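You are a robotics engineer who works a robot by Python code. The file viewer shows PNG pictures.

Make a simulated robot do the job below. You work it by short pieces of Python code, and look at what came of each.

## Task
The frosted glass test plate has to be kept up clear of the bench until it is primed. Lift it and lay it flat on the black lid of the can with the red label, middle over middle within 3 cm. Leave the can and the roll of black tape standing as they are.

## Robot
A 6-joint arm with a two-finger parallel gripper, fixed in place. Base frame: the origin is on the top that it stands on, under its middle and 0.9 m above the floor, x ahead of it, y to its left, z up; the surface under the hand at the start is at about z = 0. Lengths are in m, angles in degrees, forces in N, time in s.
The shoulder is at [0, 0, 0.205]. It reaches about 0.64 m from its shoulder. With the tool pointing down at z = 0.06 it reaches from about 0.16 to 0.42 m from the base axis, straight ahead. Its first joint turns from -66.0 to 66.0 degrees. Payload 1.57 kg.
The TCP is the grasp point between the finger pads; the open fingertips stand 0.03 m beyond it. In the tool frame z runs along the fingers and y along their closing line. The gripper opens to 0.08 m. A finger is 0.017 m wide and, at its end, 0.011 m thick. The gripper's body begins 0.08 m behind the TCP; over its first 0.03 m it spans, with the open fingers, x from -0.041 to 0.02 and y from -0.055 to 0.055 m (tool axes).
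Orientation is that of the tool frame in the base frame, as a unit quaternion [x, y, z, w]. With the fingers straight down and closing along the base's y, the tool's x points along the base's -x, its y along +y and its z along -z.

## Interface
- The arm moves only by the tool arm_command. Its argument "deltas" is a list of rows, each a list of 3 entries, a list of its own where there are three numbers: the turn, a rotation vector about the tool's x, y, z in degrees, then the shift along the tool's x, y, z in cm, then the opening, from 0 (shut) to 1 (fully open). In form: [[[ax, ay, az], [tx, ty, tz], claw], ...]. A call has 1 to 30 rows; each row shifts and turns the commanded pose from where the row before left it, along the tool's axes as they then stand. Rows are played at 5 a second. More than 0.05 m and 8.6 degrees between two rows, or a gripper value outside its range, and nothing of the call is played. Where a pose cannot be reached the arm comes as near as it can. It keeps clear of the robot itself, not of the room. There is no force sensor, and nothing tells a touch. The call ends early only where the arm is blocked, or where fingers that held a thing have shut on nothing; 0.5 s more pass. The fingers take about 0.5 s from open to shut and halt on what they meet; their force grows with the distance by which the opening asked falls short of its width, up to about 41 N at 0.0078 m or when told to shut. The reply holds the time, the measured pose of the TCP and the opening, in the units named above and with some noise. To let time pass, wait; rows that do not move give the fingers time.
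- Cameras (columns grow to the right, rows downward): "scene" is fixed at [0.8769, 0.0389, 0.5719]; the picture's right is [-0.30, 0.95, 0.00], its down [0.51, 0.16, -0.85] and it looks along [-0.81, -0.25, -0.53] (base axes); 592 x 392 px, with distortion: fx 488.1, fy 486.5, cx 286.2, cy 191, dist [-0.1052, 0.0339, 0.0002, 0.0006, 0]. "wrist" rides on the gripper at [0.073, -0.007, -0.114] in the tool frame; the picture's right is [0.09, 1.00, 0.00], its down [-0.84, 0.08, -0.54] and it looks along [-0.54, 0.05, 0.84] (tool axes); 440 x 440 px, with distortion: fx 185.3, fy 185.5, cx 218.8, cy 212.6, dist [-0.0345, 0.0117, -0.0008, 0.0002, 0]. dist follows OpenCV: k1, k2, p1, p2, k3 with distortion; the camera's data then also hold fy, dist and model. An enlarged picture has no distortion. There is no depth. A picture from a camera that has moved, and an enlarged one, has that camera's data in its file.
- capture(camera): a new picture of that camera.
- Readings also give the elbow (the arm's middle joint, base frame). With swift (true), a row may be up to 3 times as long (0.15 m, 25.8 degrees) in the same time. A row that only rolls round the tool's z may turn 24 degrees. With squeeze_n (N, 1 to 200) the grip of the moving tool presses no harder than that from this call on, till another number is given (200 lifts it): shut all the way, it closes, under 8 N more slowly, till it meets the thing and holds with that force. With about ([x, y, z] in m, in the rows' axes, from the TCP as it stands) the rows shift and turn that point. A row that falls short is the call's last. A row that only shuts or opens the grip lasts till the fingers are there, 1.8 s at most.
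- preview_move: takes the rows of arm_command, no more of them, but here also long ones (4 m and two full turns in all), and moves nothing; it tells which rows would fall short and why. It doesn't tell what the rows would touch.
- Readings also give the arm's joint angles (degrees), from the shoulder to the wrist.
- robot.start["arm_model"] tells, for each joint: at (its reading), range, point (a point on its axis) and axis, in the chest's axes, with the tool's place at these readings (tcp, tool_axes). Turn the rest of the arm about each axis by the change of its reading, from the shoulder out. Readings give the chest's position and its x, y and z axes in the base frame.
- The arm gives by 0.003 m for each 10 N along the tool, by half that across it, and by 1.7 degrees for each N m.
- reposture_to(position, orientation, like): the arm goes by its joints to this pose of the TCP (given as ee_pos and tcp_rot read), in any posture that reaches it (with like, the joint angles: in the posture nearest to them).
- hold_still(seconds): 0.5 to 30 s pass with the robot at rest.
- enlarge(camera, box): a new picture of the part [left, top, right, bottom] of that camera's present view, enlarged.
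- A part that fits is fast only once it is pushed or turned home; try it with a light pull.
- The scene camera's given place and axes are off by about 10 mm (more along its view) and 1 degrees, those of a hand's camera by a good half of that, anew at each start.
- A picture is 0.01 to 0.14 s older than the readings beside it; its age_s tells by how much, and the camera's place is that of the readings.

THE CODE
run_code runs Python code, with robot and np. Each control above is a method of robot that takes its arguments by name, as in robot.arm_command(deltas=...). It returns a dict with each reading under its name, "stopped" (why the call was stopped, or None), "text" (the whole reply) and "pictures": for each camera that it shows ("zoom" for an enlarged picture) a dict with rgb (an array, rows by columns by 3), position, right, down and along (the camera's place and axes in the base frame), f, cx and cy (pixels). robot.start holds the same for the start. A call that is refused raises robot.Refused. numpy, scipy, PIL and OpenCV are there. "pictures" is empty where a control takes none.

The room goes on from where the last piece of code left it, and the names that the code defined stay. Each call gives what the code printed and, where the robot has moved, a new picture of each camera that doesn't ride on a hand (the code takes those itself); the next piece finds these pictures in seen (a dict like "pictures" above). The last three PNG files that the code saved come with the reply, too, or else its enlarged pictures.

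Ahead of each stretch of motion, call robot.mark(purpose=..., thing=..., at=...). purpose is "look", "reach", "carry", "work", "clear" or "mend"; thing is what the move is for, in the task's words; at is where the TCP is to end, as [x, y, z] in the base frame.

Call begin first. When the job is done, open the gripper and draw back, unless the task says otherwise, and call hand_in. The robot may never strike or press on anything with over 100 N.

Request:
begin()

```text
The code runs in /workdir/runs/start0.
time: 0.0
ee_pos: [0.1512, -0.1721, 0.2641]
tcp_rot: [0.0, 1.0, 0.0, 0.001]
grip_width: 0.08
joint angles: [38.8, 3.4, 0.0, 79.3, 0.1, 97.2, -38.9]
elbow: [0.0295, -0.0215, 0.433]
chest position: [0.0004, -0.0008, 0.2046]
chest axes: [[1.0, 0.0, 0.0], [0.0, 1.0, 0.0], [0.0, 0.0, 1.0]]
at 0 s; pictures: scene
```

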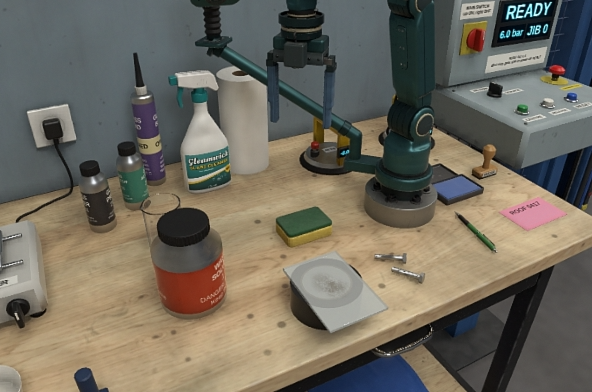

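```python
from PIL import Image
print(robot.start.keys())
print(robot.start['arm_model'])
print(robot.start['text'])
def save(p,n):
    Image.fromarray(np.asarray(p['rgb']).astype(np.uint8)).save(n)
z1=robot.enlarge(camera='scene',box=[270,235,400,345]); save(z1['pictures']['zoom'],'z1.png')
z2=robot.enlarge(camera='scene',box=[120,180,260,325]); save(z2['pictures']['zoom'],'z2.png')
w=robot.capture(camera='wrist'); save(w['pictures']['wrist'],'w0.png')
for p in (z1['pictures']['zoom'],z2['pictures']['zoom'],w['pictures']['wrist']):
    print({k:(v if k!='rgb' else v.shape) for k,v in p.items()})
```

```text
dict_keys(['stopped', 'text', 'time', 'ee_pos', 'tcp_rot', 'grip_width', 'joint angles', 'elbow', 'chest position', 'chest axes', 'pictures', 'arm_model'])
{'at': [38.79, 3.38, 0.0, 79.27, 0.07, 97.23, -38.9], 'range': [[-64.0, 64.0], [-84.0, 118.0], [0.0, 0.0], [2.0, 147.0], [-164.0, 164.0], [-115.0, 115.0], [-172.0, 172.0]], 'point': [[0.0, 0.0, -0.105], [0.0, 0.0, 0.0], [0.0031, -0.0025, 0.0679], [0.0287, -0.023, 0.225], [0.0741, -0.0596, 0.2562], [0.1504, -0.1727, 0.273], [0.1505, -0.1727, 0.214]], 'axis': [[0.0, 0.0, -1.0], [0.6265, 0.7794, 0.0], [0.0, 0.0, 0.0], [0.6265, 0.7794, 0.0], [0.773, -0.6214, 0.128], [0.6264, 0.7795, 0.0013], [0.0025, -0.0004, -1.0]], 'slides': [False, False, False, False, False, False, False], 'tcp': [0.1509, -0.1728, 0.059], 'tool_axes': [[-1.0, -0.002, -0.0025], [-0.002, 1.0, -0.0004], [0.0025, -0.0004, -1.0]]}
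time: 0.0
ee_pos: [0.1512, -0.1721, 0.2641]
tcp_rot: [0.0, 1.0, 0.0, 0.001]
grip_width: 0.08
joint angles: [38.8, 3.4, 0.0, 79.3, 0.1, 97.2, -38.9]
elbow: [0.0295, -0.0215, 0.433]
chest position: [0.0004, -0.0008, 0.2046]
chest axes: [[1.0, 0.0, 0.0], [0.0, 1.0, 0.0], [0.0, 0.0, 1.0]]
{'position': array([0.8769, 0.0389, 0.5719]), 'right': array([-0.3004,  0.9538,  0.    ]), 'down': array([ 0.5089,  0.1602, -0.8458]), 'along': array([-0.8068, -0.2541, -0.5335]), 'f': 1700.3, 'cx': 123.3, 'cy': -154.1, 'age_s': 0.091, 'rgb': (393, 592, 3)}
{'position': array([0.8769, 0.0389, 0.5719]), 'right': array([-0.3004,  0.9538,  0.    ]), 'down': array([ 0.5089,  0.1602, -0.8458]), 'along': array([-0.8068, -0.2541, -0.5335]), 'f': 1291.4, 'cx': 555.1, 'cy': 29.5, 'age_s': 0.091, 'rgb': (393, 592, 3)}
{'position': array([ 0.0777, -0.1803,  0.3777]), 'right': array([-0.094 ,  0.9956, -0.0016]), 'down': array([0.8351, 0.0797, 0.5444]), 'along': array([ 0.542 ,  0.0498, -0.8389]), 'f': 185.3, 'cx': 218.8, 'cy': 212.6, 'fy': 185.5, 'dist': array([-0.0345,  0.0117, -0.0008,  0.0002,  0.    ]), 'model': 'radial', 'age_s': 0.08, 'rgb': (440, 440, 3)}
at 0 s; pictures: z1.png, z2.png, w0.png
```

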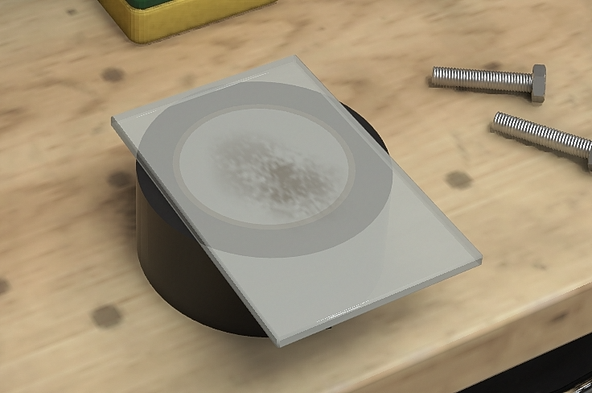

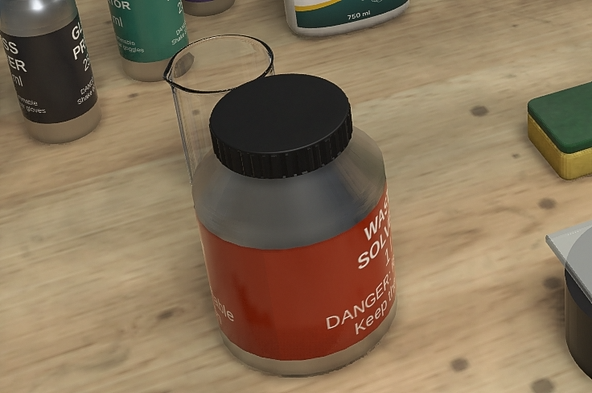

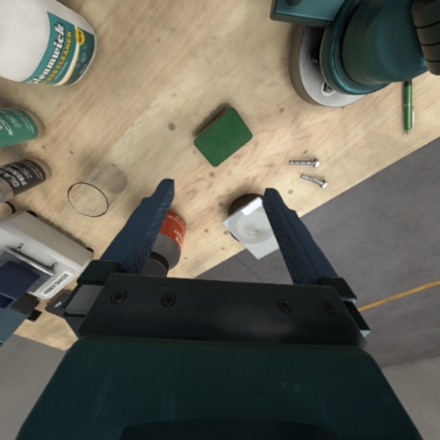

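```python
S0=robot.start['pictures']['scene']; W0=w['pictures']['wrist']
Z1=z1['pictures']['zoom']; Z2=z2['pictures']['zoom']
def zoom(cam,box,n):
    p=robot.enlarge(camera=cam,box=box)['pictures']['zoom']; save(p,n); print({k:(v if k!='rgb' else v.shape) for k,v in p.items()}); return p
WZ1=zoom('wrist',[210,180,300,270],'wz1.png')
WZ2=zoom('wrist',[170,80,350,260],'wz2.png')
SZ3=zoom('scene',[250,130,480,340],'sz3.png')
```

```text
{'position': array([ 0.0777, -0.1803,  0.3777]), 'right': array([-0.094 ,  0.9956, -0.0016]), 'down': array([0.8351, 0.0797, 0.5444]), 'along': array([ 0.542 ,  0.0498, -0.8389]), 'f': 897.9, 'cx': 42.6, 'cy': 158.9, 'age_s': 0.08, 'rgb': (440, 440, 3)}
{'position': array([ 0.0777, -0.1803,  0.3777]), 'right': array([-0.094 ,  0.9956, -0.0016]), 'down': array([0.8351, 0.0797, 0.5444]), 'along': array([ 0.542 ,  0.0498, -0.8389]), 'f': 443.9, 'cx': 118.6, 'cy': 324.2, 'age_s': 0.08, 'rgb': (440, 440, 3)}
{'position': array([0.8769, 0.0389, 0.5719]), 'right': array([-0.3004,  0.9538,  0.    ]), 'down': array([ 0.5089,  0.1602, -0.8458]), 'along': array([-0.8068, -0.2541, -0.5335]), 'f': 888.7, 'cx': 148.3, 'cy': 113.3, 'age_s': 0.091, 'rgb': (393, 592, 3)}
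at 0 s; pictures: wz1.png, wz2.png, sz3.png
```

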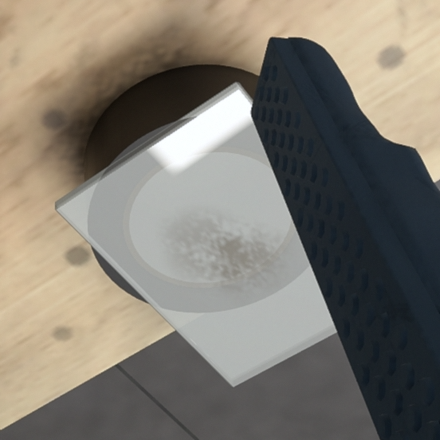

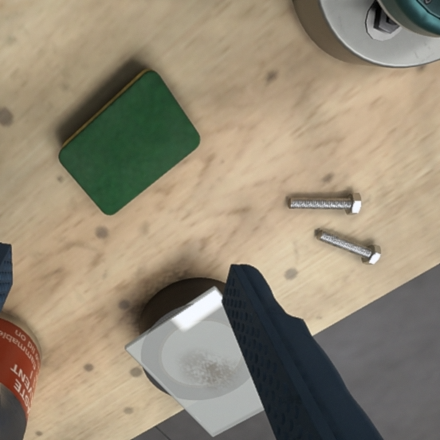

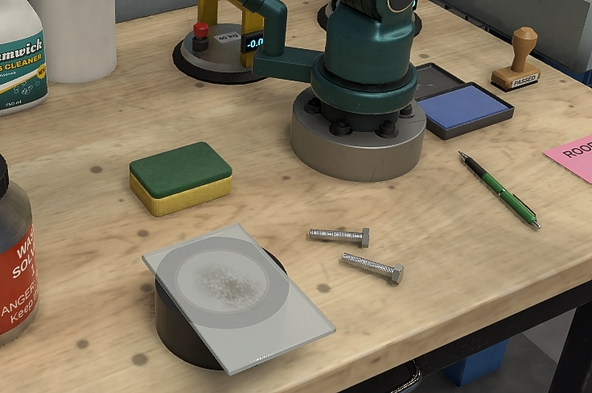

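```python
import cv2
from scipy.spatial.transform import Rotation as Rot
np.set_printoptions(precision=4,suppress=True)
def ray(p,u,v):
    if 'dist' in p:
        K=np.array([[p['f'],0,p['cx']],[0,p.get('fy',p['f']),p['cy']],[0,0,1]])
        x,y=cv2.undistortPoints(np.array([[[u,v]]],float),K,np.array(p['dist']))[0,0]
    else: x,y=(u-p['cx'])/p['f'],(v-p['cy'])/p['f']
    d=x*np.array(p['right'])+y*np.array(p['down'])+np.array(p['along'])
    return np.array(p['position']),d/np.linalg.norm(d)
def atz(p,u,v,z):
    o,d=ray(p,u,v); return o+d*(z-o[2])/d[2]
def tri(*obs):
    A=np.zeros((3,3));b=np.zeros(3);rs=[ray(*o) for o in obs]
    for o,d in rs:
        M=np.eye(3)-np.outer(d,d);A+=M;b+=M@o
    X=np.linalg.solve(A,b)
    return X,[round(float(np.linalg.norm(np.cross(X-o,d))),4) for o,d in rs]
def proj(p,X):
    X=np.atleast_2d(X)-p['position']; c=np.c_[X@p['right'],X@p['down'],X@p['along']]
    K=np.array([[p['f'],0,p['cx']],[0,p.get('fy',p['f']),p['cy']],[0,0,1]])
    return cv2.projectPoints(c,np.zeros(3),np.zeros(3),K,np.array(p.get('dist',np.zeros(5)),float))[0][:,0]
for n,a,b in [('A',(111,118),(55,207)),('B',(296,55),(238,84)),('D',(279,341),(234,386)),('k1',(113,75),(55,118)),('k2',(458,179),(390,56)),('k3',(106,316),(77,256))]:
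    print(n,tri((Z1,*a),(WZ1,*b)), atz(Z1,*a,0), atz(WZ1,*b,0))
for z in (0.04,0.05,0.06):
    P=[atz(Z1,*a,z) for a in [(111,118),(296,55),(482,258),(279,341)]]
    print(z,np.array(P),[np.linalg.norm(P[i]-P[(i+1)%4]) for i in range(4)])
```

```text
A (array([ 0.3133, -0.1489,  0.0501]), [0.0042, 0.0042]) [ 0.2585 -0.1623  0.    ] [ 0.3508 -0.1487  0.    ]
B (array([ 0.2443, -0.0787,  0.0494]), [0.0053, 0.0053]) [ 0.1819 -0.0845  0.    ] [ 0.2706 -0.0694  0.    ]
D (array([ 0.4192, -0.0449,  0.0503]), [0.0037, 0.0037]) [ 0.3737 -0.0492  0.    ] [ 0.4724 -0.0284  0.    ]
k1 (array([ 0.2734, -0.1567,  0.0413]), [0.0003, 0.0003]) [ 0.2264 -0.1716  0.    ] [ 0.2975 -0.1541  0.    ]
k2 (array([ 0.2499,  0.0053, -0.0033]), [0.0054, 0.0054]) [0.2502 0.0103 0.    ] [ 0.2494 -0.002   0.    ]
k3 (array([ 0.3821, -0.1293, -0.0016]), [0.0042, 0.0042]) [ 0.3827 -0.1247  0.    ] [ 0.3821 -0.1335  0.    ]
0.04 [[ 0.3018 -0.1483  0.04  ]
 [ 0.2305 -0.0758  0.04  ]
 [ 0.339   0.0288  0.04  ]
 [ 0.4089 -0.043   0.04  ]] [np.float64(0.10161806331900063), np.float64(0.15070350819326495), np.float64(0.1002025387621817), np.float64(0.1501492213626878)]
0.05 [[ 0.3126 -0.1448  0.05  ]
 [ 0.2427 -0.0737  0.05  ]
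 [ 0.3491  0.029   0.05  ]
 [ 0.4177 -0.0415  0.05  ]] [np.float64(0.09970759023535711), np.float64(0.14787020290668357), np.float64(0.0983186782853594), np.float64(0.14732633696030603)]
0.06 [[ 0.3234 -0.1412  0.06  ]
 [ 0.2548 -0.0715  0.06  ]
 [ 0.3592  0.0292  0.06  ]
 [ 0.4265 -0.0399  0.06  ]] [np.float64(0.09779711715171352), np.float64(0.14503689762010213), np.float64(0.09643481780853709), np.float64(0.14450345255792432)]
at 0 s; pictures: none, as the robot has not moved
```

```python
SZ4=zoom('scene',[215,0,405,135],'sz4.png')
SZ5=zoom('scene',[180,0,480,230],'sz5.png')
SZ6=zoom('scene',[280,200,592,392],'sz6.png')
```

```text
{'position': array([0.8769, 0.0389, 0.5719]), 'right': array([-0.3004,  0.9538,  0.    ]), 'down': array([ 0.5089,  0.1602, -0.8458]), 'along': array([-0.8068, -0.2541, -0.5335]), 'f': 1372.9, 'cx': 227.4, 'cy': 550.8, 'age_s': 0.091, 'rgb': (393, 592, 3)}
{'position': array([0.8769, 0.0389, 0.5719]), 'right': array([-0.3004,  0.9538,  0.    ]), 'down': array([ 0.5089,  0.1602, -0.8458]), 'along': array([-0.8068, -0.2541, -0.5335]), 'f': 806.7, 'cx': 220.4, 'cy': 326.8, 'age_s': 0.091, 'rgb': (393, 592, 3)}
{'position': array([0.8769, 0.0389, 0.5719]), 'right': array([-0.3004,  0.9538,  0.    ]), 'down': array([ 0.5089,  0.1602, -0.8458]), 'along': array([-0.8068, -0.2541, -0.5335]), 'f': 879.6, 'cx': 11.3, 'cy': 5.1, 'age_s': 0.091, 'rgb': (393, 592, 3)}
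at 0 s; pictures: sz4.png, sz5.png, sz6.png
```

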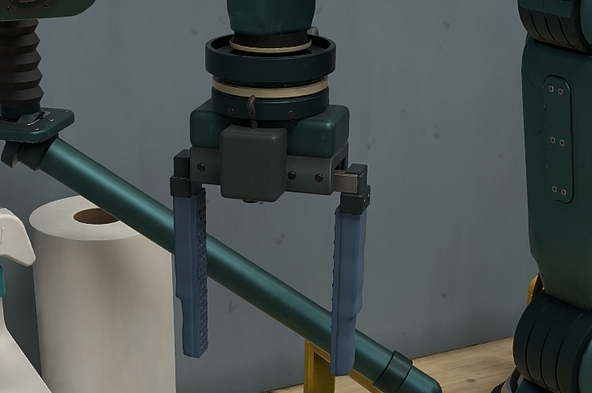

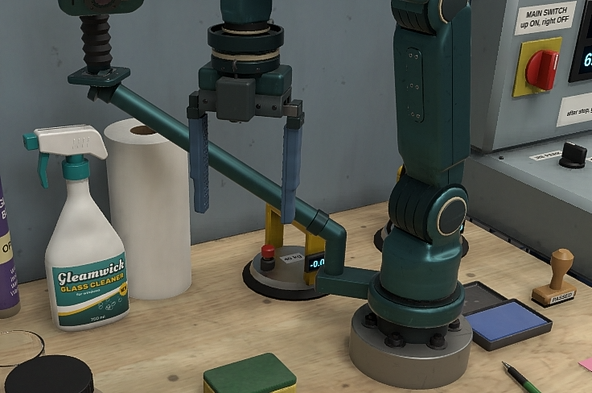

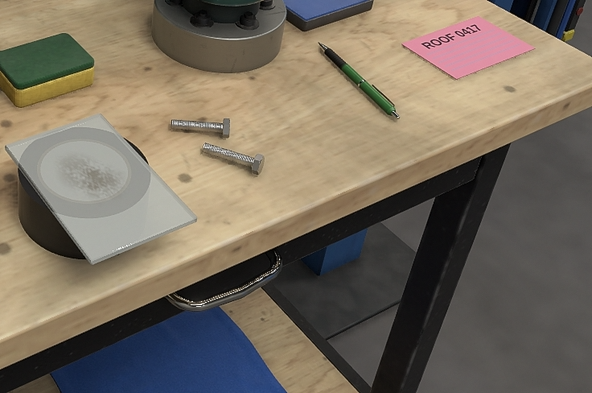

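```python
from scipy.optimize import least_squares
AM=robot.start['arm_model']; CH=np.array([0,0,0.205])
def fk(q):
    T=np.eye(4); pts=[];axs=[]
    for i in range(7):
        p=np.array(AM['point'][i]);a=np.array(AM['axis'][i])
        pts.append(T[:3,:3]@p+T[:3,3]+CH); axs.append(T[:3,:3]@a)
        if np.linalg.norm(a)<.5: continue
        R=Rot.from_rotvec(a/np.linalg.norm(a)*np.radians(q[i]-AM['at'][i])).as_matrix()
        M=np.eye(4);M[:3,:3]=R;M[:3,3]=p-R@p;T=T@M
    return T[:3,:3]@np.array(AM['tcp'])+T[:3,3]+CH, T[:3,:3]@np.array(AM['tool_axes']).T, np.array(pts), np.array(axs)
idx=[0,1,3,4,5,6]; lo=np.array(AM['range'])[idx,0];hi=np.array(AM['range'])[idx,1]
def full(x):
    q=np.zeros(7);q[idx]=x;return q
def ik(p,R,q0):
    def r(x):
        pp,RR,_,_=fk(full(x)); return np.r_[(pp-p)*5,Rot.from_matrix(RR@R.T).as_rotvec()]
    s=least_squares(r,np.clip(np.array(q0)[idx],lo+.01,hi-.01),bounds=(lo,hi),x_scale=50)
    return full(s.x),np.linalg.norm(s.fun)
def ikall(p,R,n=12):
    rng=np.random.default_rng(0);out=[]
    for k in range(n):
        q,e=ik(p,R,full(rng.uniform(lo,hi)))
        if e<2e-3 and not any(np.abs(q-o).max()<2 for o in out): out.append(q)
    return out
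def side(yaw,pitch,s):
    a,b=np.radians([yaw,pitch]); z=np.array([np.cos(a)*np.cos(b),np.sin(a)*np.cos(b),-np.sin(b)])
    up=np.array([np.cos(a)*np.sin(b),np.sin(a)*np.sin(b),np.cos(b)]); y=s*up
    return np.c_[np.cross(y,z),y,z]
print('edge',[atz(SZ6,*a,0) for a in [(0,348),(290,210),(590,82)]])
print('bolts',[atz(SZ6,*a,0.004) for a in [(172,124),(228,128),(204,148),(260,166)]])
print('sponge',[atz(SZ3,*a,0.03) for a in [(128,164),(204,141),(233,173),(153,198)]])
print('pen',[atz(SZ6,*a,0.004) for a in [(320,44),(398,116)]])
for yaw in (-30,-45,-55,-65,-75,-85):
    for s in (1,-1):
        print(yaw,s,[np.round(q).tolist() for q in ikall(np.array([0.35,0.005,0.048]),side(yaw,3,s),8)])
SZ7=zoom('scene',[140,190,230,255],'sz7.png')
WZ3=zoom('wrist',[50,150,200,300],'wz3.png')
SZ8=zoom('scene',[135,250,245,325],'sz8.png')
```

```text
edge [array([ 0.4764, -0.0962,  0.    ]), array([0.2636, 0.1058, 0.    ]), array([-0.0269,  0.4037,  0.    ])]
bolts [array([ 0.1818, -0.0121,  0.004 ]), array([0.1713, 0.0417, 0.004 ]), array([0.2082, 0.0227, 0.004 ]), array([0.2179, 0.0759, 0.004 ])]
sponge [array([ 0.1588, -0.2096,  0.03  ]), array([ 0.0931, -0.1444,  0.03  ]), array([ 0.1414, -0.101 ,  0.03  ]), array([ 0.2064, -0.1674,  0.03  ])]
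pen [array([-0.0081,  0.1262,  0.004 ]), array([0.1009, 0.2034, 0.004 ])]
-30 1 [[-38.0, 72.0, 0.0, 111.0, 68.0, -88.0, 93.0], [-28.0, 70.0, 0.0, 133.0, -121.0, 99.0, -70.0]]
-30 -1 [[-38.0, 72.0, 0.0, 111.0, 68.0, -88.0, -87.0], [-28.0, 70.0, 0.0, 133.0, -121.0, 99.0, 110.0]]
-45 1 [[-39.0, 72.0, 0.0, 94.0, 85.0, -86.0, 76.0], [-37.0, 70.0, 0.0, 119.0, -99.0, 88.0, -81.0]]
-45 -1 [[-39.0, 72.0, 0.0, 94.0, 85.0, -86.0, -104.0], [-37.0, 70.0, 0.0, 119.0, -99.0, 88.0, 99.0]]
-55 1 [[-38.0, 75.0, 0.0, 81.0, 94.0, -88.0, 65.0], [-39.0, 72.0, 0.0, 107.0, -86.0, 87.0, -91.0]]
-55 -1 [[-38.0, 75.0, 0.0, 81.0, 94.0, -88.0, -115.0], [-39.0, 72.0, 0.0, 107.0, -86.0, 87.0, 89.0]]
-65 1 [[-36.0, 79.0, 0.0, 65.0, 101.0, -94.0, 55.0], [-39.0, 76.0, 0.0, 92.0, -76.0, 90.0, -101.0]]
-65 -1 [[-36.0, 79.0, 0.0, 65.0, 101.0, -94.0, -125.0], [-39.0, 76.0, 0.0, 92.0, -76.0, 90.0, 79.0]]
-75 1 [[-34.0, 86.0, 0.0, 46.0, 105.0, -102.0, 44.0], [-38.0, 83.0, 0.0, 73.0, -68.0, 96.0, -112.0]]
-75 -1 [[-34.0, 86.0, 0.0, 46.0, 105.0, -102.0, -136.0], [-38.0, 83.0, 0.0, 73.0, -68.0, 96.0, 68.0]]
-85 1 [[-36.0, 94.0, 0.0, 45.0, -64.0, 107.0, -126.0]]
-85 -1 [[-36.0, 94.0, 0.0, 45.0, -64.0, 107.0, 54.0]]
{'position': array([0.8769, 0.0389, 0.5719]), 'right': array([-0.3004,  0.9538,  0.    ]), 'down': array([ 0.5089,  0.1602, -0.8458]), 'along': array([-0.8068, -0.2541, -0.5335]), 'f': 2903.5, 'cx': 903.3, 'cy': 6.2, 'age_s': 0.091, 'rgb': (393, 592, 3)}
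{'position': array([ 0.0777, -0.1803,  0.3777]), 'right': array([-0.094 ,  0.9956, -0.0016]), 'down': array([0.8351, 0.0797, 0.5444]), 'along': array([ 0.542 ,  0.0498, -0.8389]), 'f': 528.4, 'cx': 493.6, 'cy': 183.1, 'age_s': 0.08, 'rgb': (440, 440, 3)}
{'position': array([0.8769, 0.0389, 0.5719]), 'right': array([-0.3004,  0.9538,  0.    ]), 'down': array([ 0.5089,  0.1602, -0.8458]), 'along': array([-0.8068, -0.2541, -0.5335]), 'f': 2468.5, 'cx': 789.8, 'cy': -300.0, 'age_s': 0.091, 'rgb': (393, 592, 3)}
at 0 s; pictures: sz7.png, wz3.png, sz8.png
```

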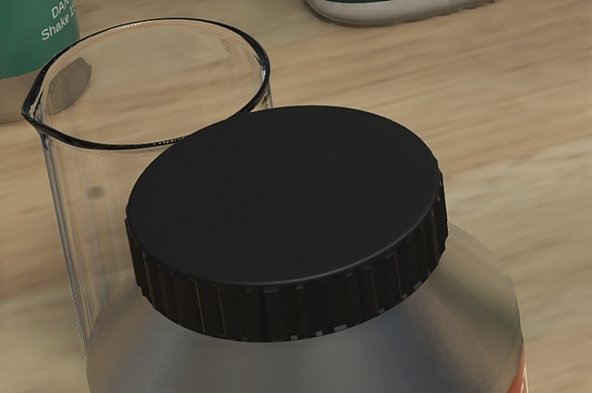

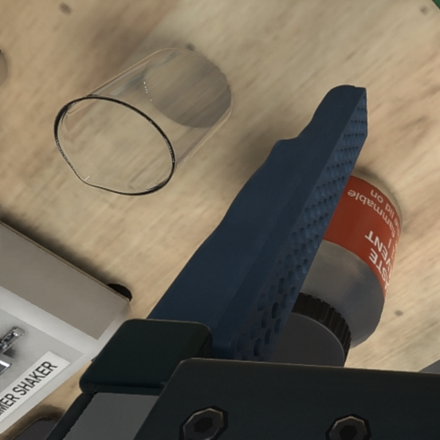

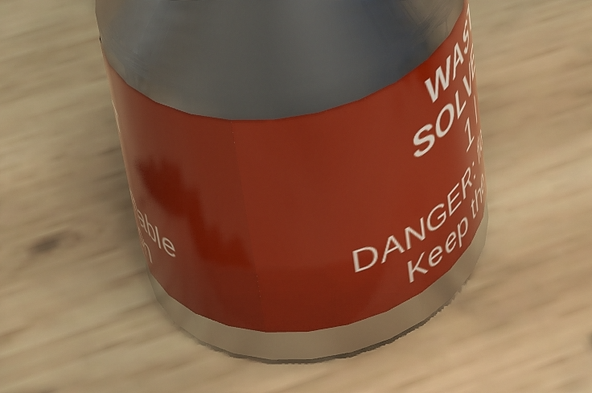

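```python
def zq(cam,box): return robot.enlarge(camera=cam,box=box)['pictures']['zoom']
St=[zq('scene',[x,y,x+198,y+131]) for x in (0,130,260,394) for y in (130,200,261)]
Wt=[zq('wrist',[x,y,x+150,y+150]) for x in (0,100,200,290) for y in (0,80,160)]
X0,X1,Y0,Y1,RES=-0.15,0.6,-0.6,0.3,0.001
def ortho(ps,z=0):
    xs=np.arange(X0,X1,RES);ys=np.arange(Y0,Y1,RES)
    G=np.stack(np.meshgrid(xs,ys,indexing='ij')+(np.full((len(xs),len(ys)),z),),-1) if isinstance(np.meshgrid(xs,ys),tuple) else np.stack(np.meshgrid(xs,ys,indexing='ij')+[np.full((len(xs),len(ys)),z)],-1)
    acc=np.zeros(G.shape);n=np.zeros(G.shape[:2])
    for p in ps:
        D=G-p['position'];zc=D@p['along'];u=(D@p['right'])/zc*p['f']+p['cx'];v=(D@p['down'])/zc*p['f']+p['cy']
        h,wd=p['rgb'].shape[:2];m=(u>1)&(u<wd-2)&(v>1)&(v<h-2)&(zc>0)
        im=cv2.remap(np.asarray(p['rgb']).astype(np.uint8),u.astype(np.float32),v.astype(np.float32),cv2.INTER_LINEAR)
        acc+=im*m[...,None];n+=m
    return (acc/np.maximum(n,1)[...,None]).astype(np.uint8)
OS=ortho(St);OW=ortho(Wt)
Image.fromarray(OS).save('os.png');Image.fromarray(OW).save('ow.png')
SF=zoom('scene',[255,65,350,132],'sf.png')
```

```text
{'position': array([0.8769, 0.0389, 0.5719]), 'right': array([-0.3004,  0.9538,  0.    ]), 'down': array([ 0.5089,  0.1602, -0.8458]), 'along': array([-0.8068, -0.2541, -0.5335]), 'f': 2806.0, 'cx': 201.5, 'cy': 733.3, 'age_s': 0.091, 'rgb': (393, 592, 3)}
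at 0 s; pictures: os.png, ow.png, sf.png
```

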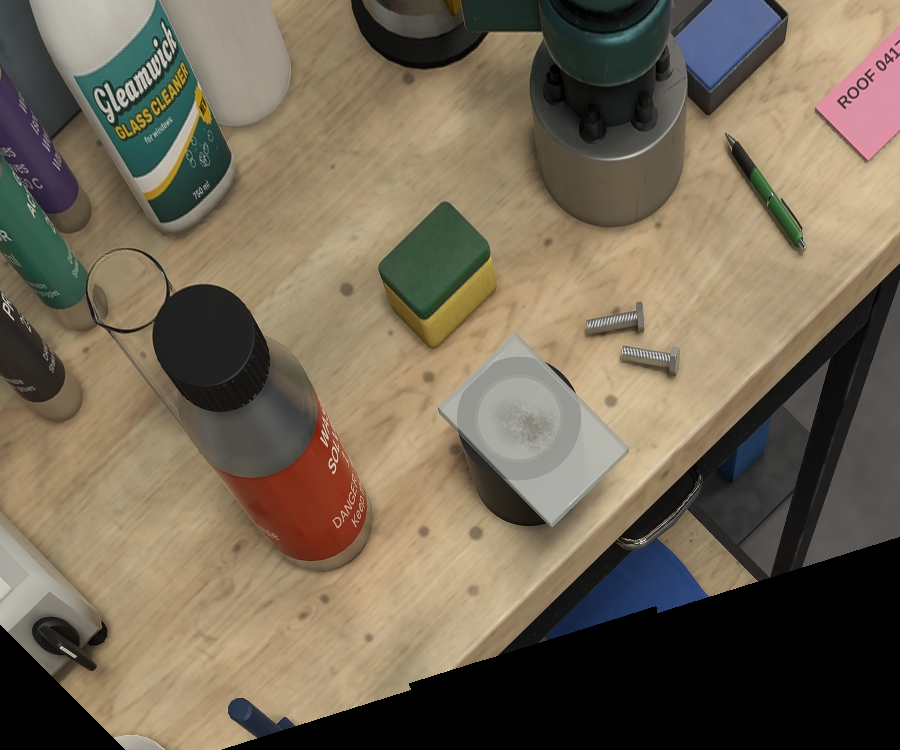

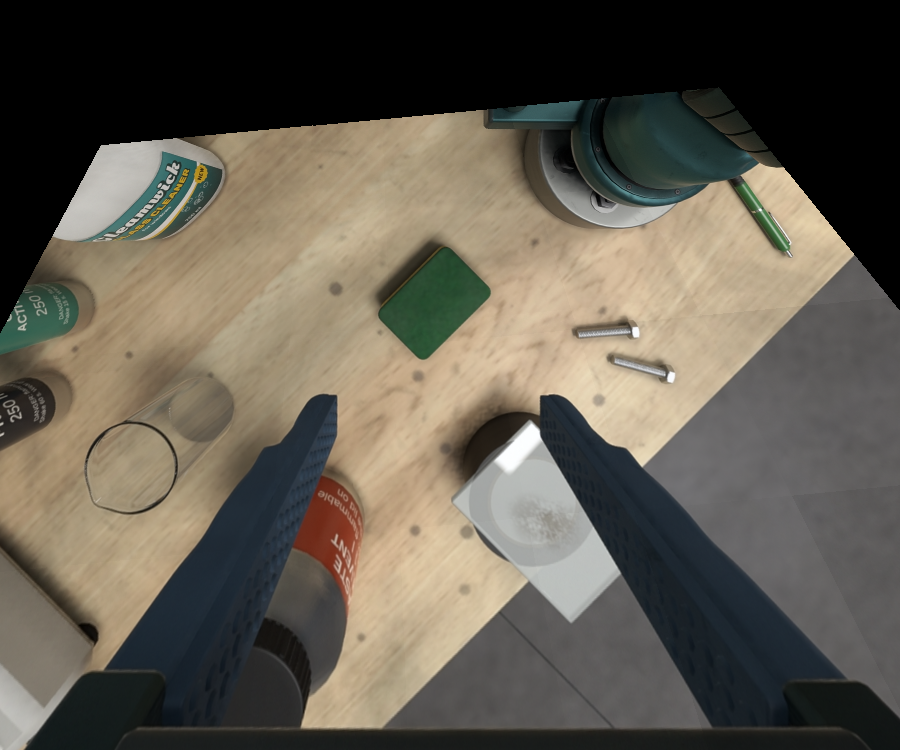

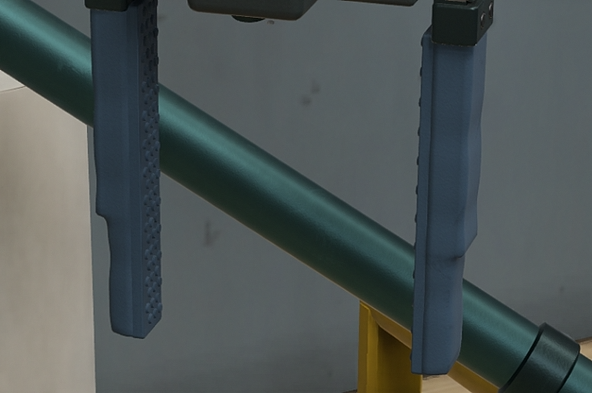

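```python
def refine(O,c,r,h=9):
    g=cv2.GaussianBlur(O.astype(float).mean(2),(0,0),1)
    for _ in range(3):
        ci,ri=int(round(c)),int(round(r));P=g[ri-h:ri+h+1,ci-h:ci+h+1]
        t=(np.percentile(P,75)+P[h-2:h+3,h-2:h+3].min())/2;wt=np.clip(t-P,0,None)
        yy,xx=np.mgrid[-h:h+1,-h:h+1];wt*=(xx**2+yy**2<=h*h);c=ci+(wt*xx).sum()/wt.sum();r=ri+(wt*yy).sum()/wt.sum()
    return np.array([X0+r*RES,Y0+c*RES,0])
ks=[refine(OS,*a) for a in [(347,289),(429,377),(548,242),(611,401),(424,532),(475,533),(473,591),(369,638)]]
kw=[refine(OW,*a) for a in [(335,289),(418,376),(535,242),(599,400),(415,531),(466,532),(465,589),(361,637)]]
print(np.array(ks)-np.array(kw))
def big(p,n,s=2,pts=None):
    im=cv2.resize(np.asarray(p['rgb']).astype(np.uint8),None,fx=s,fy=s,interpolation=cv2.INTER_CUBIC)
    if pts is not None:
        for u,v in pts: cv2.circle(im,(int(round((u+.5)*s-.5)),int(round((v+.5)*s-.5))),2,(255,0,0),-1)
    Image.fromarray(im).save(n)
WF=zq('wrist',[145,140,295,290]);big(WF,'wf.png')
big(Z1,'z1b.png')
SC=zq('scene',[315,275,405,340]);big(SC,'sc.png')
```

```text
[[ 0.0005  0.011   0.    ]
 [ 0.0007  0.0106  0.    ]
 [-0.0001  0.0133  0.    ]
 [ 0.0009  0.0118  0.    ]
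 [ 0.001   0.0088  0.    ]
 [ 0.0018  0.0069  0.    ]
 [ 0.001   0.0085  0.    ]
 [ 0.0003  0.0076  0.    ]]
at 0 s; pictures: wf.png, z1b.png, sc.png
```

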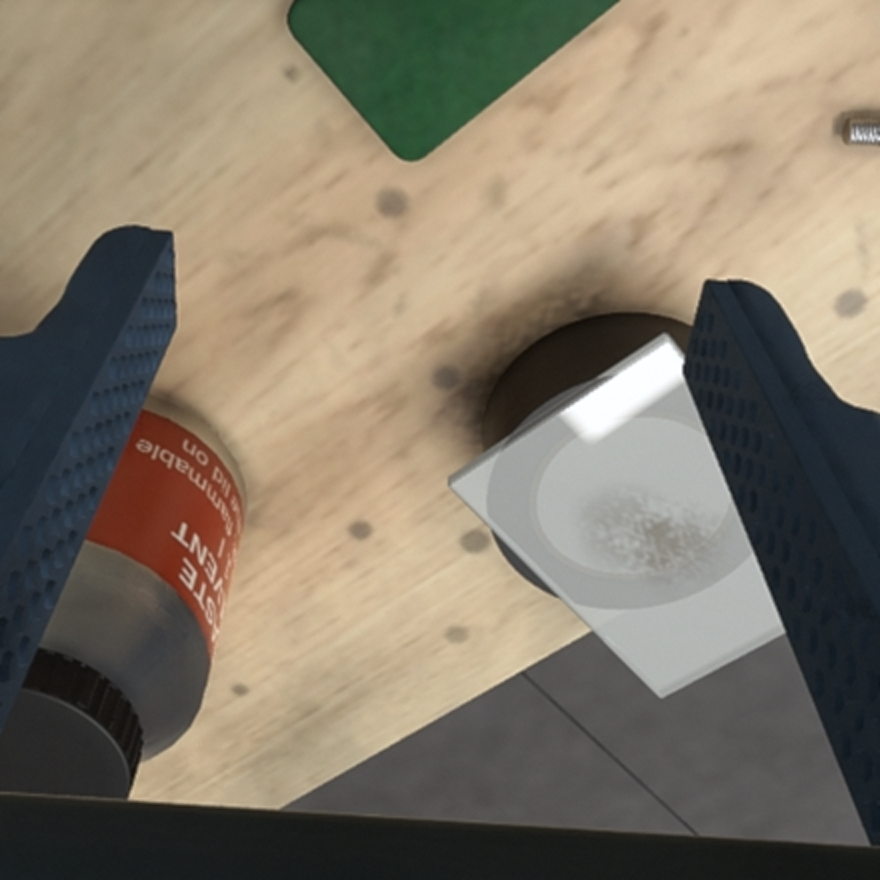

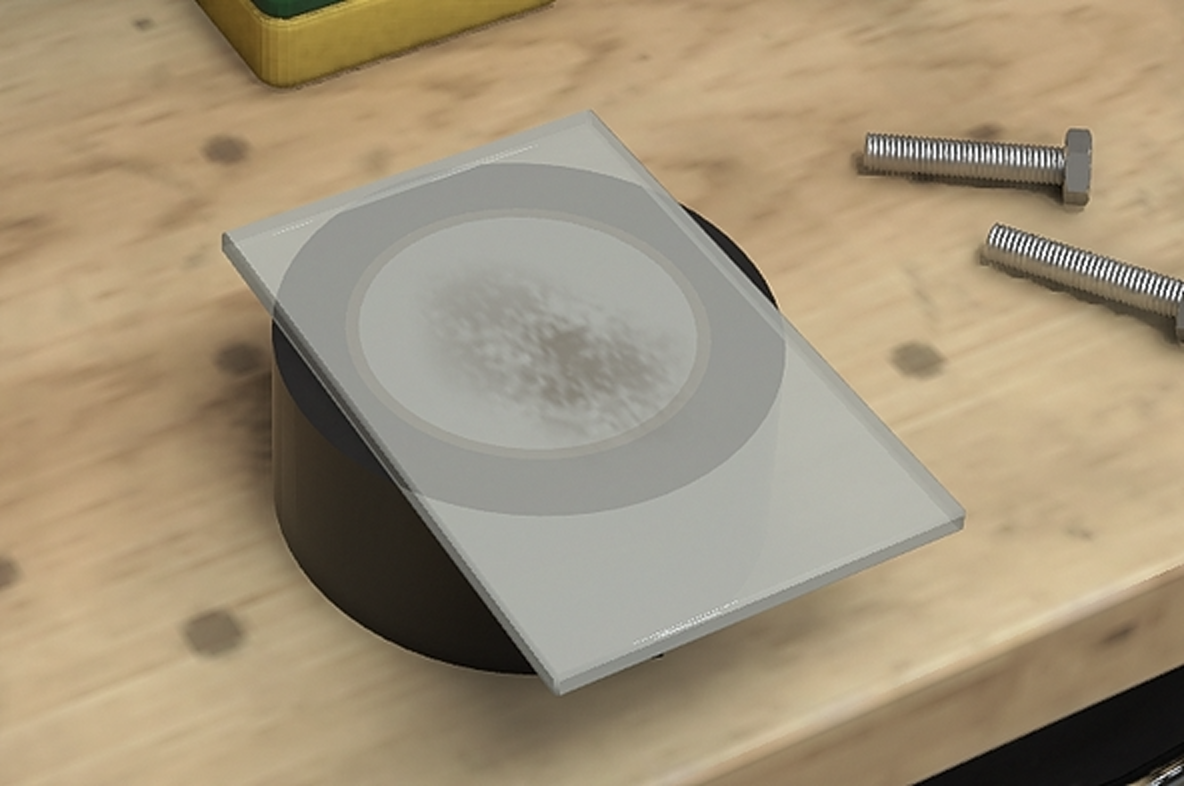

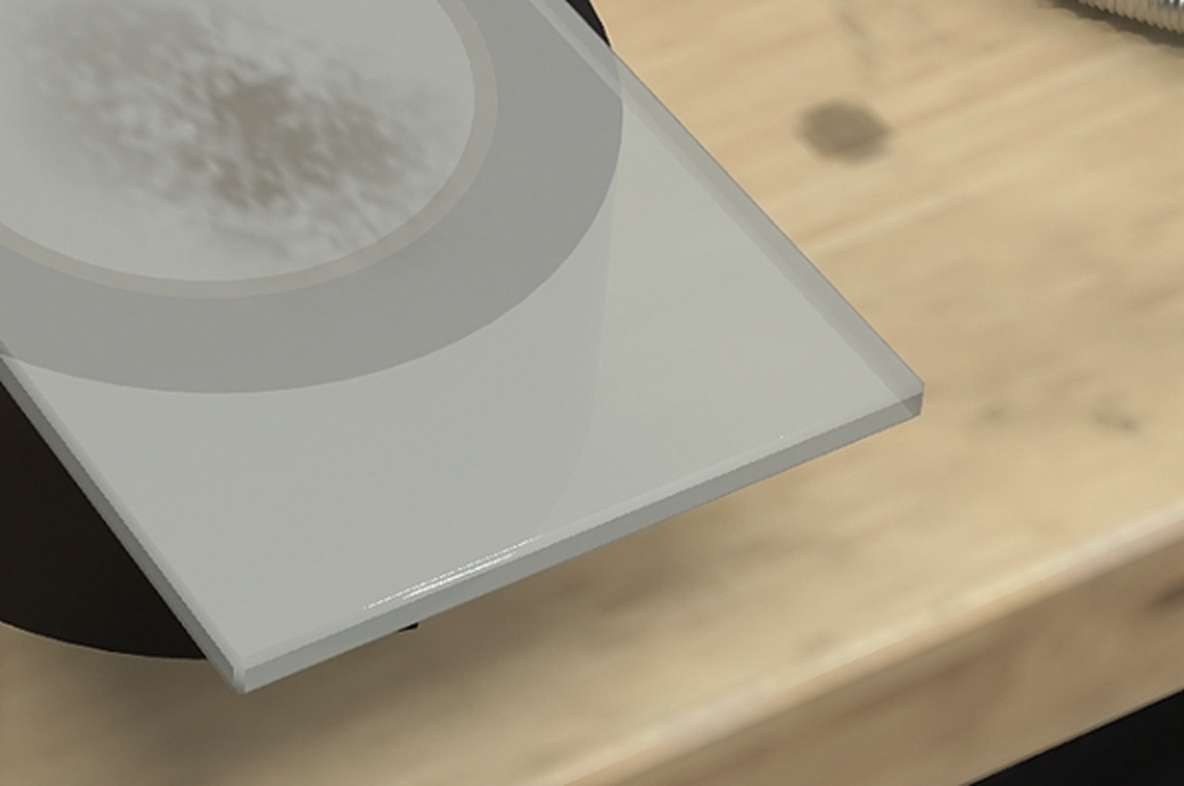

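```python
def pose(r): return np.array(r['ee_pos']),Rot.from_quat(r['tcp_rot']).as_matrix()
P0,R0=pose(robot.start)
for p in [W0,WZ1,WZ2,WZ3,WF]+Wt: p['pose']=(P0,R0)
def corr(p,v):
    q=dict(p)
    if 'pose' in p:
        Rt=p['pose'][1]; dR=Rot.from_rotvec(Rt@v['wr']).as_matrix(); q['position']=p['position']+Rt@v['wt']
    else:
        dR=Rot.from_rotvec(v['sr']).as_matrix(); q['position']=p['position']+v['st']
    for k in ('right','down','along'): q[k]=dR@p[k]
    return q
def h2(*a): return [((u+.5)/2-.5,(v+.5)/2-.5) for u,v in a]
def corners(pl):
    x,y,z,a,L,Wd=pl;e=np.array([np.cos(a),np.sin(a),0]);n=np.array([-np.sin(a),np.cos(a),0]);c=np.array([x,y,z])
    return np.array([c-e*L/2-n*Wd/2,c-e*L/2+n*Wd/2,c+e*L/2+n*Wd/2,c+e*L/2-n*Wd/2])
V=dict(st=np.zeros(3),sr=np.zeros(3),wt=np.zeros(3),wr=np.zeros(3),pl=np.array([.33,-.065,.052,.77,.148,.1]),roll=np.array([.315,-.08,.055]),can=np.array([.365,-.29,.053,.16,.036]),base=np.array([.075]),fw=np.array([.007]),th=np.array([.004]))
def circ(p,pts,c,r,z,sg): return [(np.linalg.norm(atz(p,*a,z)[:2]-c)-r)/sg for a in pts]
base_pts=[(291,146),(297,160),(315,173),(340,180),(365,181),(390,177),(410,168)]
def res0(v):
    r=[*(v['st']/.008),*(v['sr']/np.radians(.8)),*(v['wt']/.004),*(v['wr']/np.radians(.5)),(v['fw'][0]-.0075)/.002,(v['th'][0]-.004)/.001]
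    s=corr(Z1,v);ww=corr(WF,v)
    for a,b in zip(ks,kw):
        r+=list((atz(s,*proj(Z1,a)[0],0)-atz(ww,*proj(WF,b)[0],0))[:2]/.0008)
    C=corners(v['pl'])
    r+=list((proj(s,C)-np.array(h2((222,234),(591,109),(965,516),(557,680)))).ravel()/1.)
    r+=list((proj(s,C[2:]-[0,0,v['th'][0]])-np.array(h2((963,531),(559,695)))).ravel()/1.)
    r+=list((proj(ww,C[[0,1,3]])-np.array(h2((447,484),(668,337),(661,698)))).ravel()/1.)
    fw=v['fw'][0]
    tip=lambda x,y:P0+R0@np.array([x,y,.03])
    r+=list((proj(ww,np.array([tip(fw,-.04),tip(-fw,-.04),tip(fw,.04),tip(-fw,.04)]))-np.array(h2((173,232),(177,326),(705,280),(684,370)))).ravel()/3)
    r+=list((proj(corr(SF,v),np.array([tip(-fw,-.04),tip(fw,-.04),tip(-fw,.04)]))-np.array([(143,338),(161,318),(413,373)])).ravel()/4)
    r+=circ(corr(SZ3,v),base_pts,np.zeros(2),v['base'][0],0,.0015)
    ro=v['roll'];zt=v['pl'][2]-v['th'][0]
    r+=circ(s,h2((272,335),(300,408),(420,494),(540,517),(660,492),(750,428),(786,350),(765,282),(690,208),(520,163),(340,211)),ro[:2],ro[2],zt,.0007)
    r+=circ(s,h2((276,520),(310,585),(380,638),(460,666),(525,674)),ro[:2],ro[2],0,.001)
    ca=v['can']
    r+=circ(corr(SZ8,v),[(160,305),(200,341),(250,358),(300,361),(350,353),(400,334),(445,303),(472,268)],ca[:2],ca[2],0.002,.001)
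    r+=circ(corr(SZ7,v),[(126,213),(150,162),(200,129),(260,109),(320,105),(380,115),(425,143),(440,178),(420,222),(370,257),(300,280),(240,285),(180,273),(140,246)],ca[:2],ca[4],ca[3],.0007)
    r+=circ(ww,h2((25,689),(70,702),(105,732),(126,768),(131,790)),ca[:2],ca[4],ca[3],.001)
    return r
def solve(res,V):
    keys=list(V);sz=np.cumsum([0]+[len(V[k]) for k in keys])
    un=lambda x:{k:x[sz[i]:sz[i+1]] for i,k in enumerate(keys)}
    s=least_squares(lambda x:np.array(res(un(x))),np.concatenate([V[k] for k in keys]),x_scale=.01,loss='soft_l1')
    sd=un(np.sqrt(np.diag(np.linalg.pinv(s.jac.T@s.jac))));o=un(s.x)
    for k in keys: print(k,o[k],'+-',sd[k])
    print(np.round(s.fun,1));return o
V=solve(res0,V);print(corners(V['pl']))
print('bit',atz(corr(SC,V),*h2((416,628))[0],0))
g=np.asarray(Z1['rgb']).astype(float);g=cv2.GaussianBlur(g,(0,0),1);Image.fromarray(np.clip((g-150)*7,0,255).astype(np.uint8)).resize((1184,786)).save('enh.png')
SB=zq('scene',[335,310,375,337]);big(SB,'sb.png',1)
```

```text
st [0.0051 0.001  0.0016] +- [0.0032 0.0044 0.0023]
sr [-0.0078  0.0028  0.0056] +- [0.0024 0.0022 0.0054]
wt [ 0.0003  0.0007 -0.0075] +- [0.0008 0.001  0.0012]
wr [-0.0032  0.0067  0.0035] +- [0.0032 0.0036 0.0056]
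pl [ 0.3332 -0.0643  0.053   0.774   0.1493  0.0986] +- [0.0015 0.0014 0.0005 0.0062 0.0008 0.0005]
roll [ 0.3194 -0.0786  0.0572] +- [0.0015 0.0014 0.0003]
can [ 0.3685 -0.2901  0.0546  0.1526  0.0384] +- [0.0016 0.0015 0.0008 0.0006 0.0002]
base [0.0742] +- [0.0016]
fw [0.0079] +- [0.0005]
th [0.0043] +- [0.0005]
[ 0.6  0.1  0.2 -0.6  0.2  0.4  0.1  0.2 -1.9 -0.4  0.8  0.4  0.2  0.3
 -0.2  0.1 -0.2  0.3 -0.4  0.5 -0.5 -0.   0.2  0.   0.8 -2.7 -0.1  0.1
  0.2 -0.2  0.5 -0.5 -0.8  0.4  0.1 -0.5  0.3  0.7  0.1 -0.7 -1.2  0.6
  0.5 -0.5  0.2  0.2  0.1 -0.1  0.4  0.5  0.4  0.5 -0.8 -0.2 -0.9 -0.3
  0.5 -0.1  0.2 -0.3 -1.3 -0.6 -1.8  1.3  2.7  1.5 -0.5 -1.4 -0.5 -0.1
 -0.2  0.4  1.2 -0.8 -1.4  0.7  0.1  0.5 -0.4 -0.2  0.2  0.5  0.1 -0.3
 -0.4 -0.1  0.1  0.2  0.2  0.1 -0.  -0.1 -0.5 -0.1 -0.1 -0.4  0.4 -0.1
  0.  -0.   0.4  0.  -0.7 -0.3  0.4  0.2 -0.2 -0.1  1.2 -0.5 -0.6  0.8]
[[ 0.3143 -0.1518  0.053 ]
 [ 0.2454 -0.0813  0.053 ]
 [ 0.3522  0.0231  0.053 ]
 [ 0.4211 -0.0474  0.053 ]]
bit [ 0.3602 -0.036   0.    ]
at 0 s; pictures: enh.png, sb.png
```

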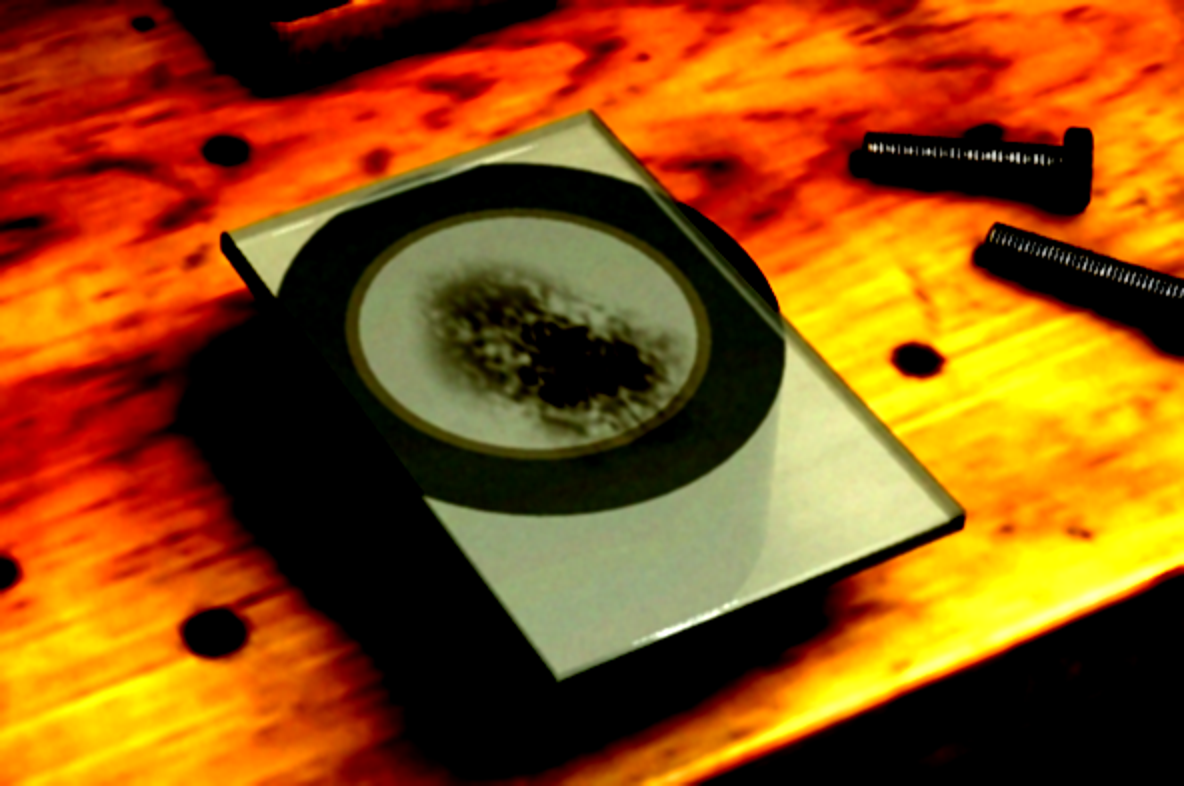

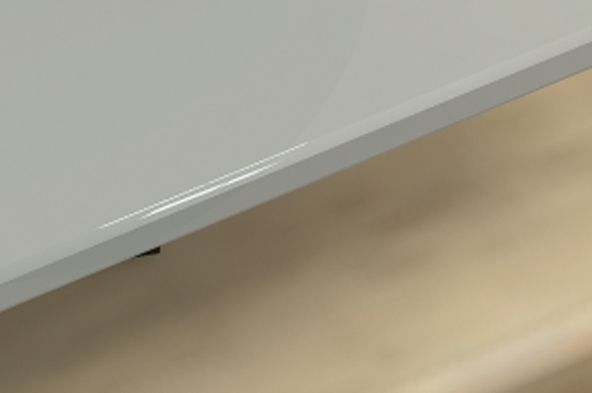

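```python
from scipy.spatial.transform import Slerp
YAW=-70;RG=side(YAW,0,-1)
def grasp_pt(V):
    x,y,z,a,L,Wd=V['pl'];e=np.array([np.cos(a),np.sin(a),0]);n=np.array([-np.sin(a),np.cos(a),0])
    return np.array([x,y,z-V['th'][0]/2])+.0505*e+.014*n-.03*RG[:,2]
PG=grasp_pt(V);PRE=PG-.075*RG[:,2]+[0,0,.025];print(PG,PRE)
def rows_from(p,R,path):
    out=[]
    for p2,R2,g in path:
        out.append([np.degrees(Rot.from_matrix(R.T@R2).as_rotvec()).tolist(),(R.T@(p2-p)*100).tolist(),float(g)]);p,R=p2,R2
    return out
def bez(C,t):
    C=[np.array(c,float) for c in C]
    while len(C)>1: C=[a*(1-t)+b*t for a,b in zip(C,C[1:])]
    return C[0]
ease=lambda t:t*t*(3-2*t)
sl=Slerp([0,1],Rot.from_matrix([R0,RG]));N=20
path=[]
for i in range(1,N+1):
    t=ease(i/N);tr=ease(min(1,i/(N-2)))
    path.append((bez([P0,[.24,-.08,.25],PRE+[-.02,.01,.09],PRE],t),sl(tr).as_matrix(),1-.6*tr))
q=np.array(robot.start['joint angles'])
for p,R,g in path:
    q,e=ik(p,R,q);_,_,pts,_=fk(q);print(np.round(q),round(e,4),p,'tip',p+.03*R[:,2],'wrist',pts[5])
rows=rows_from(P0,R0,path)
print(max(np.linalg.norm(r[0]) for r in rows),max(np.linalg.norm(r[1]) for r in rows))
print(robot.preview_move(deltas=rows+rows_from(PRE,RG,[(PG,RG,.4),(PG+[0,0,.13],RG,0),(PG+[.035,-.226,.13],RG,0),(PG+[.035,-.226,.104],RG,0)]))['text'])
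```

```text
[0.3493 0.0092 0.0509] [0.3236 0.0796 0.0759]
[ 37.   3.   0.  80.  -0.  96. -38.] 0.0 [ 0.1531 -0.1701  0.2638] tip [ 0.1533 -0.1705  0.2338] wrist [ 0.1522 -0.1671  0.4778]
[ 34.   0.   0.  84.  -2.  94. -34.] 0.0 [ 0.1586 -0.1642  0.2628] tip [ 0.1589 -0.1658  0.2328] wrist [ 0.1562 -0.1528  0.4764]
[ 28.  -3.   0.  89.  -5.  90. -29.] 0.0 [ 0.1671 -0.1545  0.2608] tip [ 0.1678 -0.158   0.231 ] wrist [ 0.1622 -0.13    0.4733]
[ 19.  -6.   0.  95. -10.  85. -20.] 0.0 [ 0.1781 -0.1411  0.2575] tip [ 0.1793 -0.147   0.2281] wrist [ 0.1697 -0.0996  0.4673]
[  8.  -8.   0. 101. -16.  81.  -9.] 0.0 [ 0.1909 -0.1242  0.2526] tip [ 0.1927 -0.1328  0.2239] wrist [ 0.1781 -0.0627  0.4572]
[ -5.  -9.   0. 108. -24.  79.   5.] 0.0 [ 0.205  -0.1042  0.2458] tip [ 0.2076 -0.1158  0.2183] wrist [ 0.187  -0.0209  0.4421]
[-17.  -7.   0. 113. -31.  78.  19.] 0.0 [ 0.2199 -0.0815  0.2369] tip [ 0.2232 -0.0963  0.2111] wrist [0.1958 0.024  0.4215]
[-27.  -1.   0. 116. -37.  79.  33.] 0.0 [ 0.2348 -0.0572  0.226 ] tip [ 0.2391 -0.0751  0.2022] wrist [0.2043 0.07   0.3953]
[-36.   7.   0. 116. -42.  80.  44.] 0.0 [ 0.2494 -0.0323  0.2131] tip [ 0.2546 -0.0529  0.1919] wrist [0.2122 0.1148 0.3639]
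[-42.  17.   0. 114. -46.  83.  52.] 0.0 [ 0.2632 -0.0079  0.1984] tip [ 0.2694 -0.031   0.1802] wrist [0.2192 0.1564 0.3282]
[-46.  27.   0. 110. -49.  86.  58.] 0.0 [0.2759 0.0147 0.1826] tip [ 0.2829 -0.0103  0.1675] wrist [0.2255 0.193  0.2898]
[-49.  38.   0. 104. -51.  89.  62.] 0.0 [0.2871 0.0346 0.1659] tip [0.295  0.0082 0.1541] wrist [0.2309 0.2232 0.2501]
[-50.  48.   0.  97. -54.  93.  64.] 0.0 [0.2968 0.0511 0.1491] tip [0.3054 0.0237 0.1404] wrist [0.2354 0.2465 0.211 ]
[-51.  57.   0.  90. -56.  97.  65.] 0.0 [0.3048 0.0636 0.1327] tip [0.314  0.0356 0.1269] wrist [0.2392 0.263  0.1744]
[-52.  65.   0.  84. -58. 100.  65.] 0.0 [0.3111 0.0722 0.1174] tip [0.3208 0.044  0.1139] wrist [0.2423 0.2733 0.1419]
[-52.  72.   0.  78. -60. 103.  65.] 0.0 [0.316  0.0772 0.1037] tip [0.326  0.049  0.1021] wrist [0.2447 0.2787 0.115 ]
[-52.  77.   0.  73. -61. 104.  64.] 0.0 [0.3195 0.0795 0.0922] tip [0.3297 0.0513 0.0918] wrist [0.2468 0.2808 0.0951]
[-51.  80.   0.  70. -62. 105.  64.] 0.0 [0.3219 0.0801 0.0834] tip [0.3321 0.0519 0.0834] wrist [0.2487 0.2812 0.0833]
[-51.  81.   0.  69. -62. 105.  64.] 0.0 [0.3232 0.0798 0.0778] tip [0.3335 0.0516 0.0778] wrist [0.25   0.2809 0.0777]
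[-51.  82.   0.  68. -62. 105.  64.] 0.0 [0.3236 0.0796 0.0759] tip [0.3339 0.0514 0.0759] wrist [0.2505 0.2807 0.0758]
7.610915754178789 3.164437801756888
every row is in reach
at 0 s; pictures: scene
```

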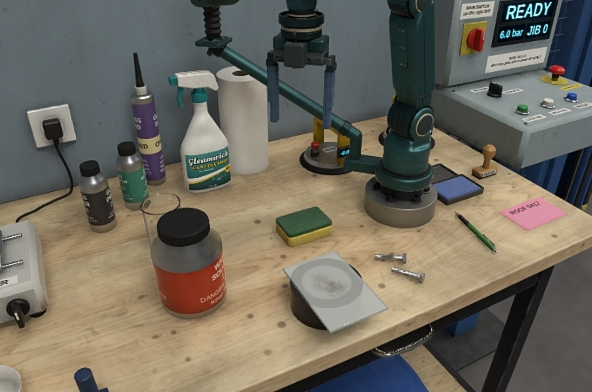

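```python
robot.mark(purpose='reach',thing='frosted glass test plate',at=PG.tolist())
r=robot.arm_command(deltas=rows);print(r['text'])
P1,R1=pose(r);print(P1-PRE,np.degrees(Rot.from_matrix(RG.T@R1).as_rotvec()))
W1=robot.capture(camera='wrist')['pictures']['wrist'];W1['pose']=(P1,R1)
C=corners(V['pl'])
big(W1,'w1.png',2,proj(corr(W1,V),C))
S1=zq('scene',[270,170,592,385]);big(S1,'s1.png',2)
```

```text
time: 4.4
ee_pos: [0.3234, 0.0783, 0.0754]
tcp_rot: [0.125, -0.696, 0.697, -0.122]
grip_width: 0.0312
joint angles: [-51.3, 81.8, 0.0, 68.7, -62.3, 104.9, 63.9]
elbow: [0.1463, 0.1772, 0.2144]
joints allow a turn about the tool's z of: [100.0, -230.0]
chest position: [0.0004, -0.0008, 0.2046]
chest axes: [[1.0, 0.0, 0.0], [0.0, 1.0, 0.0], [0.0, 0.0, 1.0]]
[-0.0002 -0.0013 -0.0005] [ 0.0376 -0.1098 -0.2534]
at 4 s; pictures: scene, w1.png, s1.png
```

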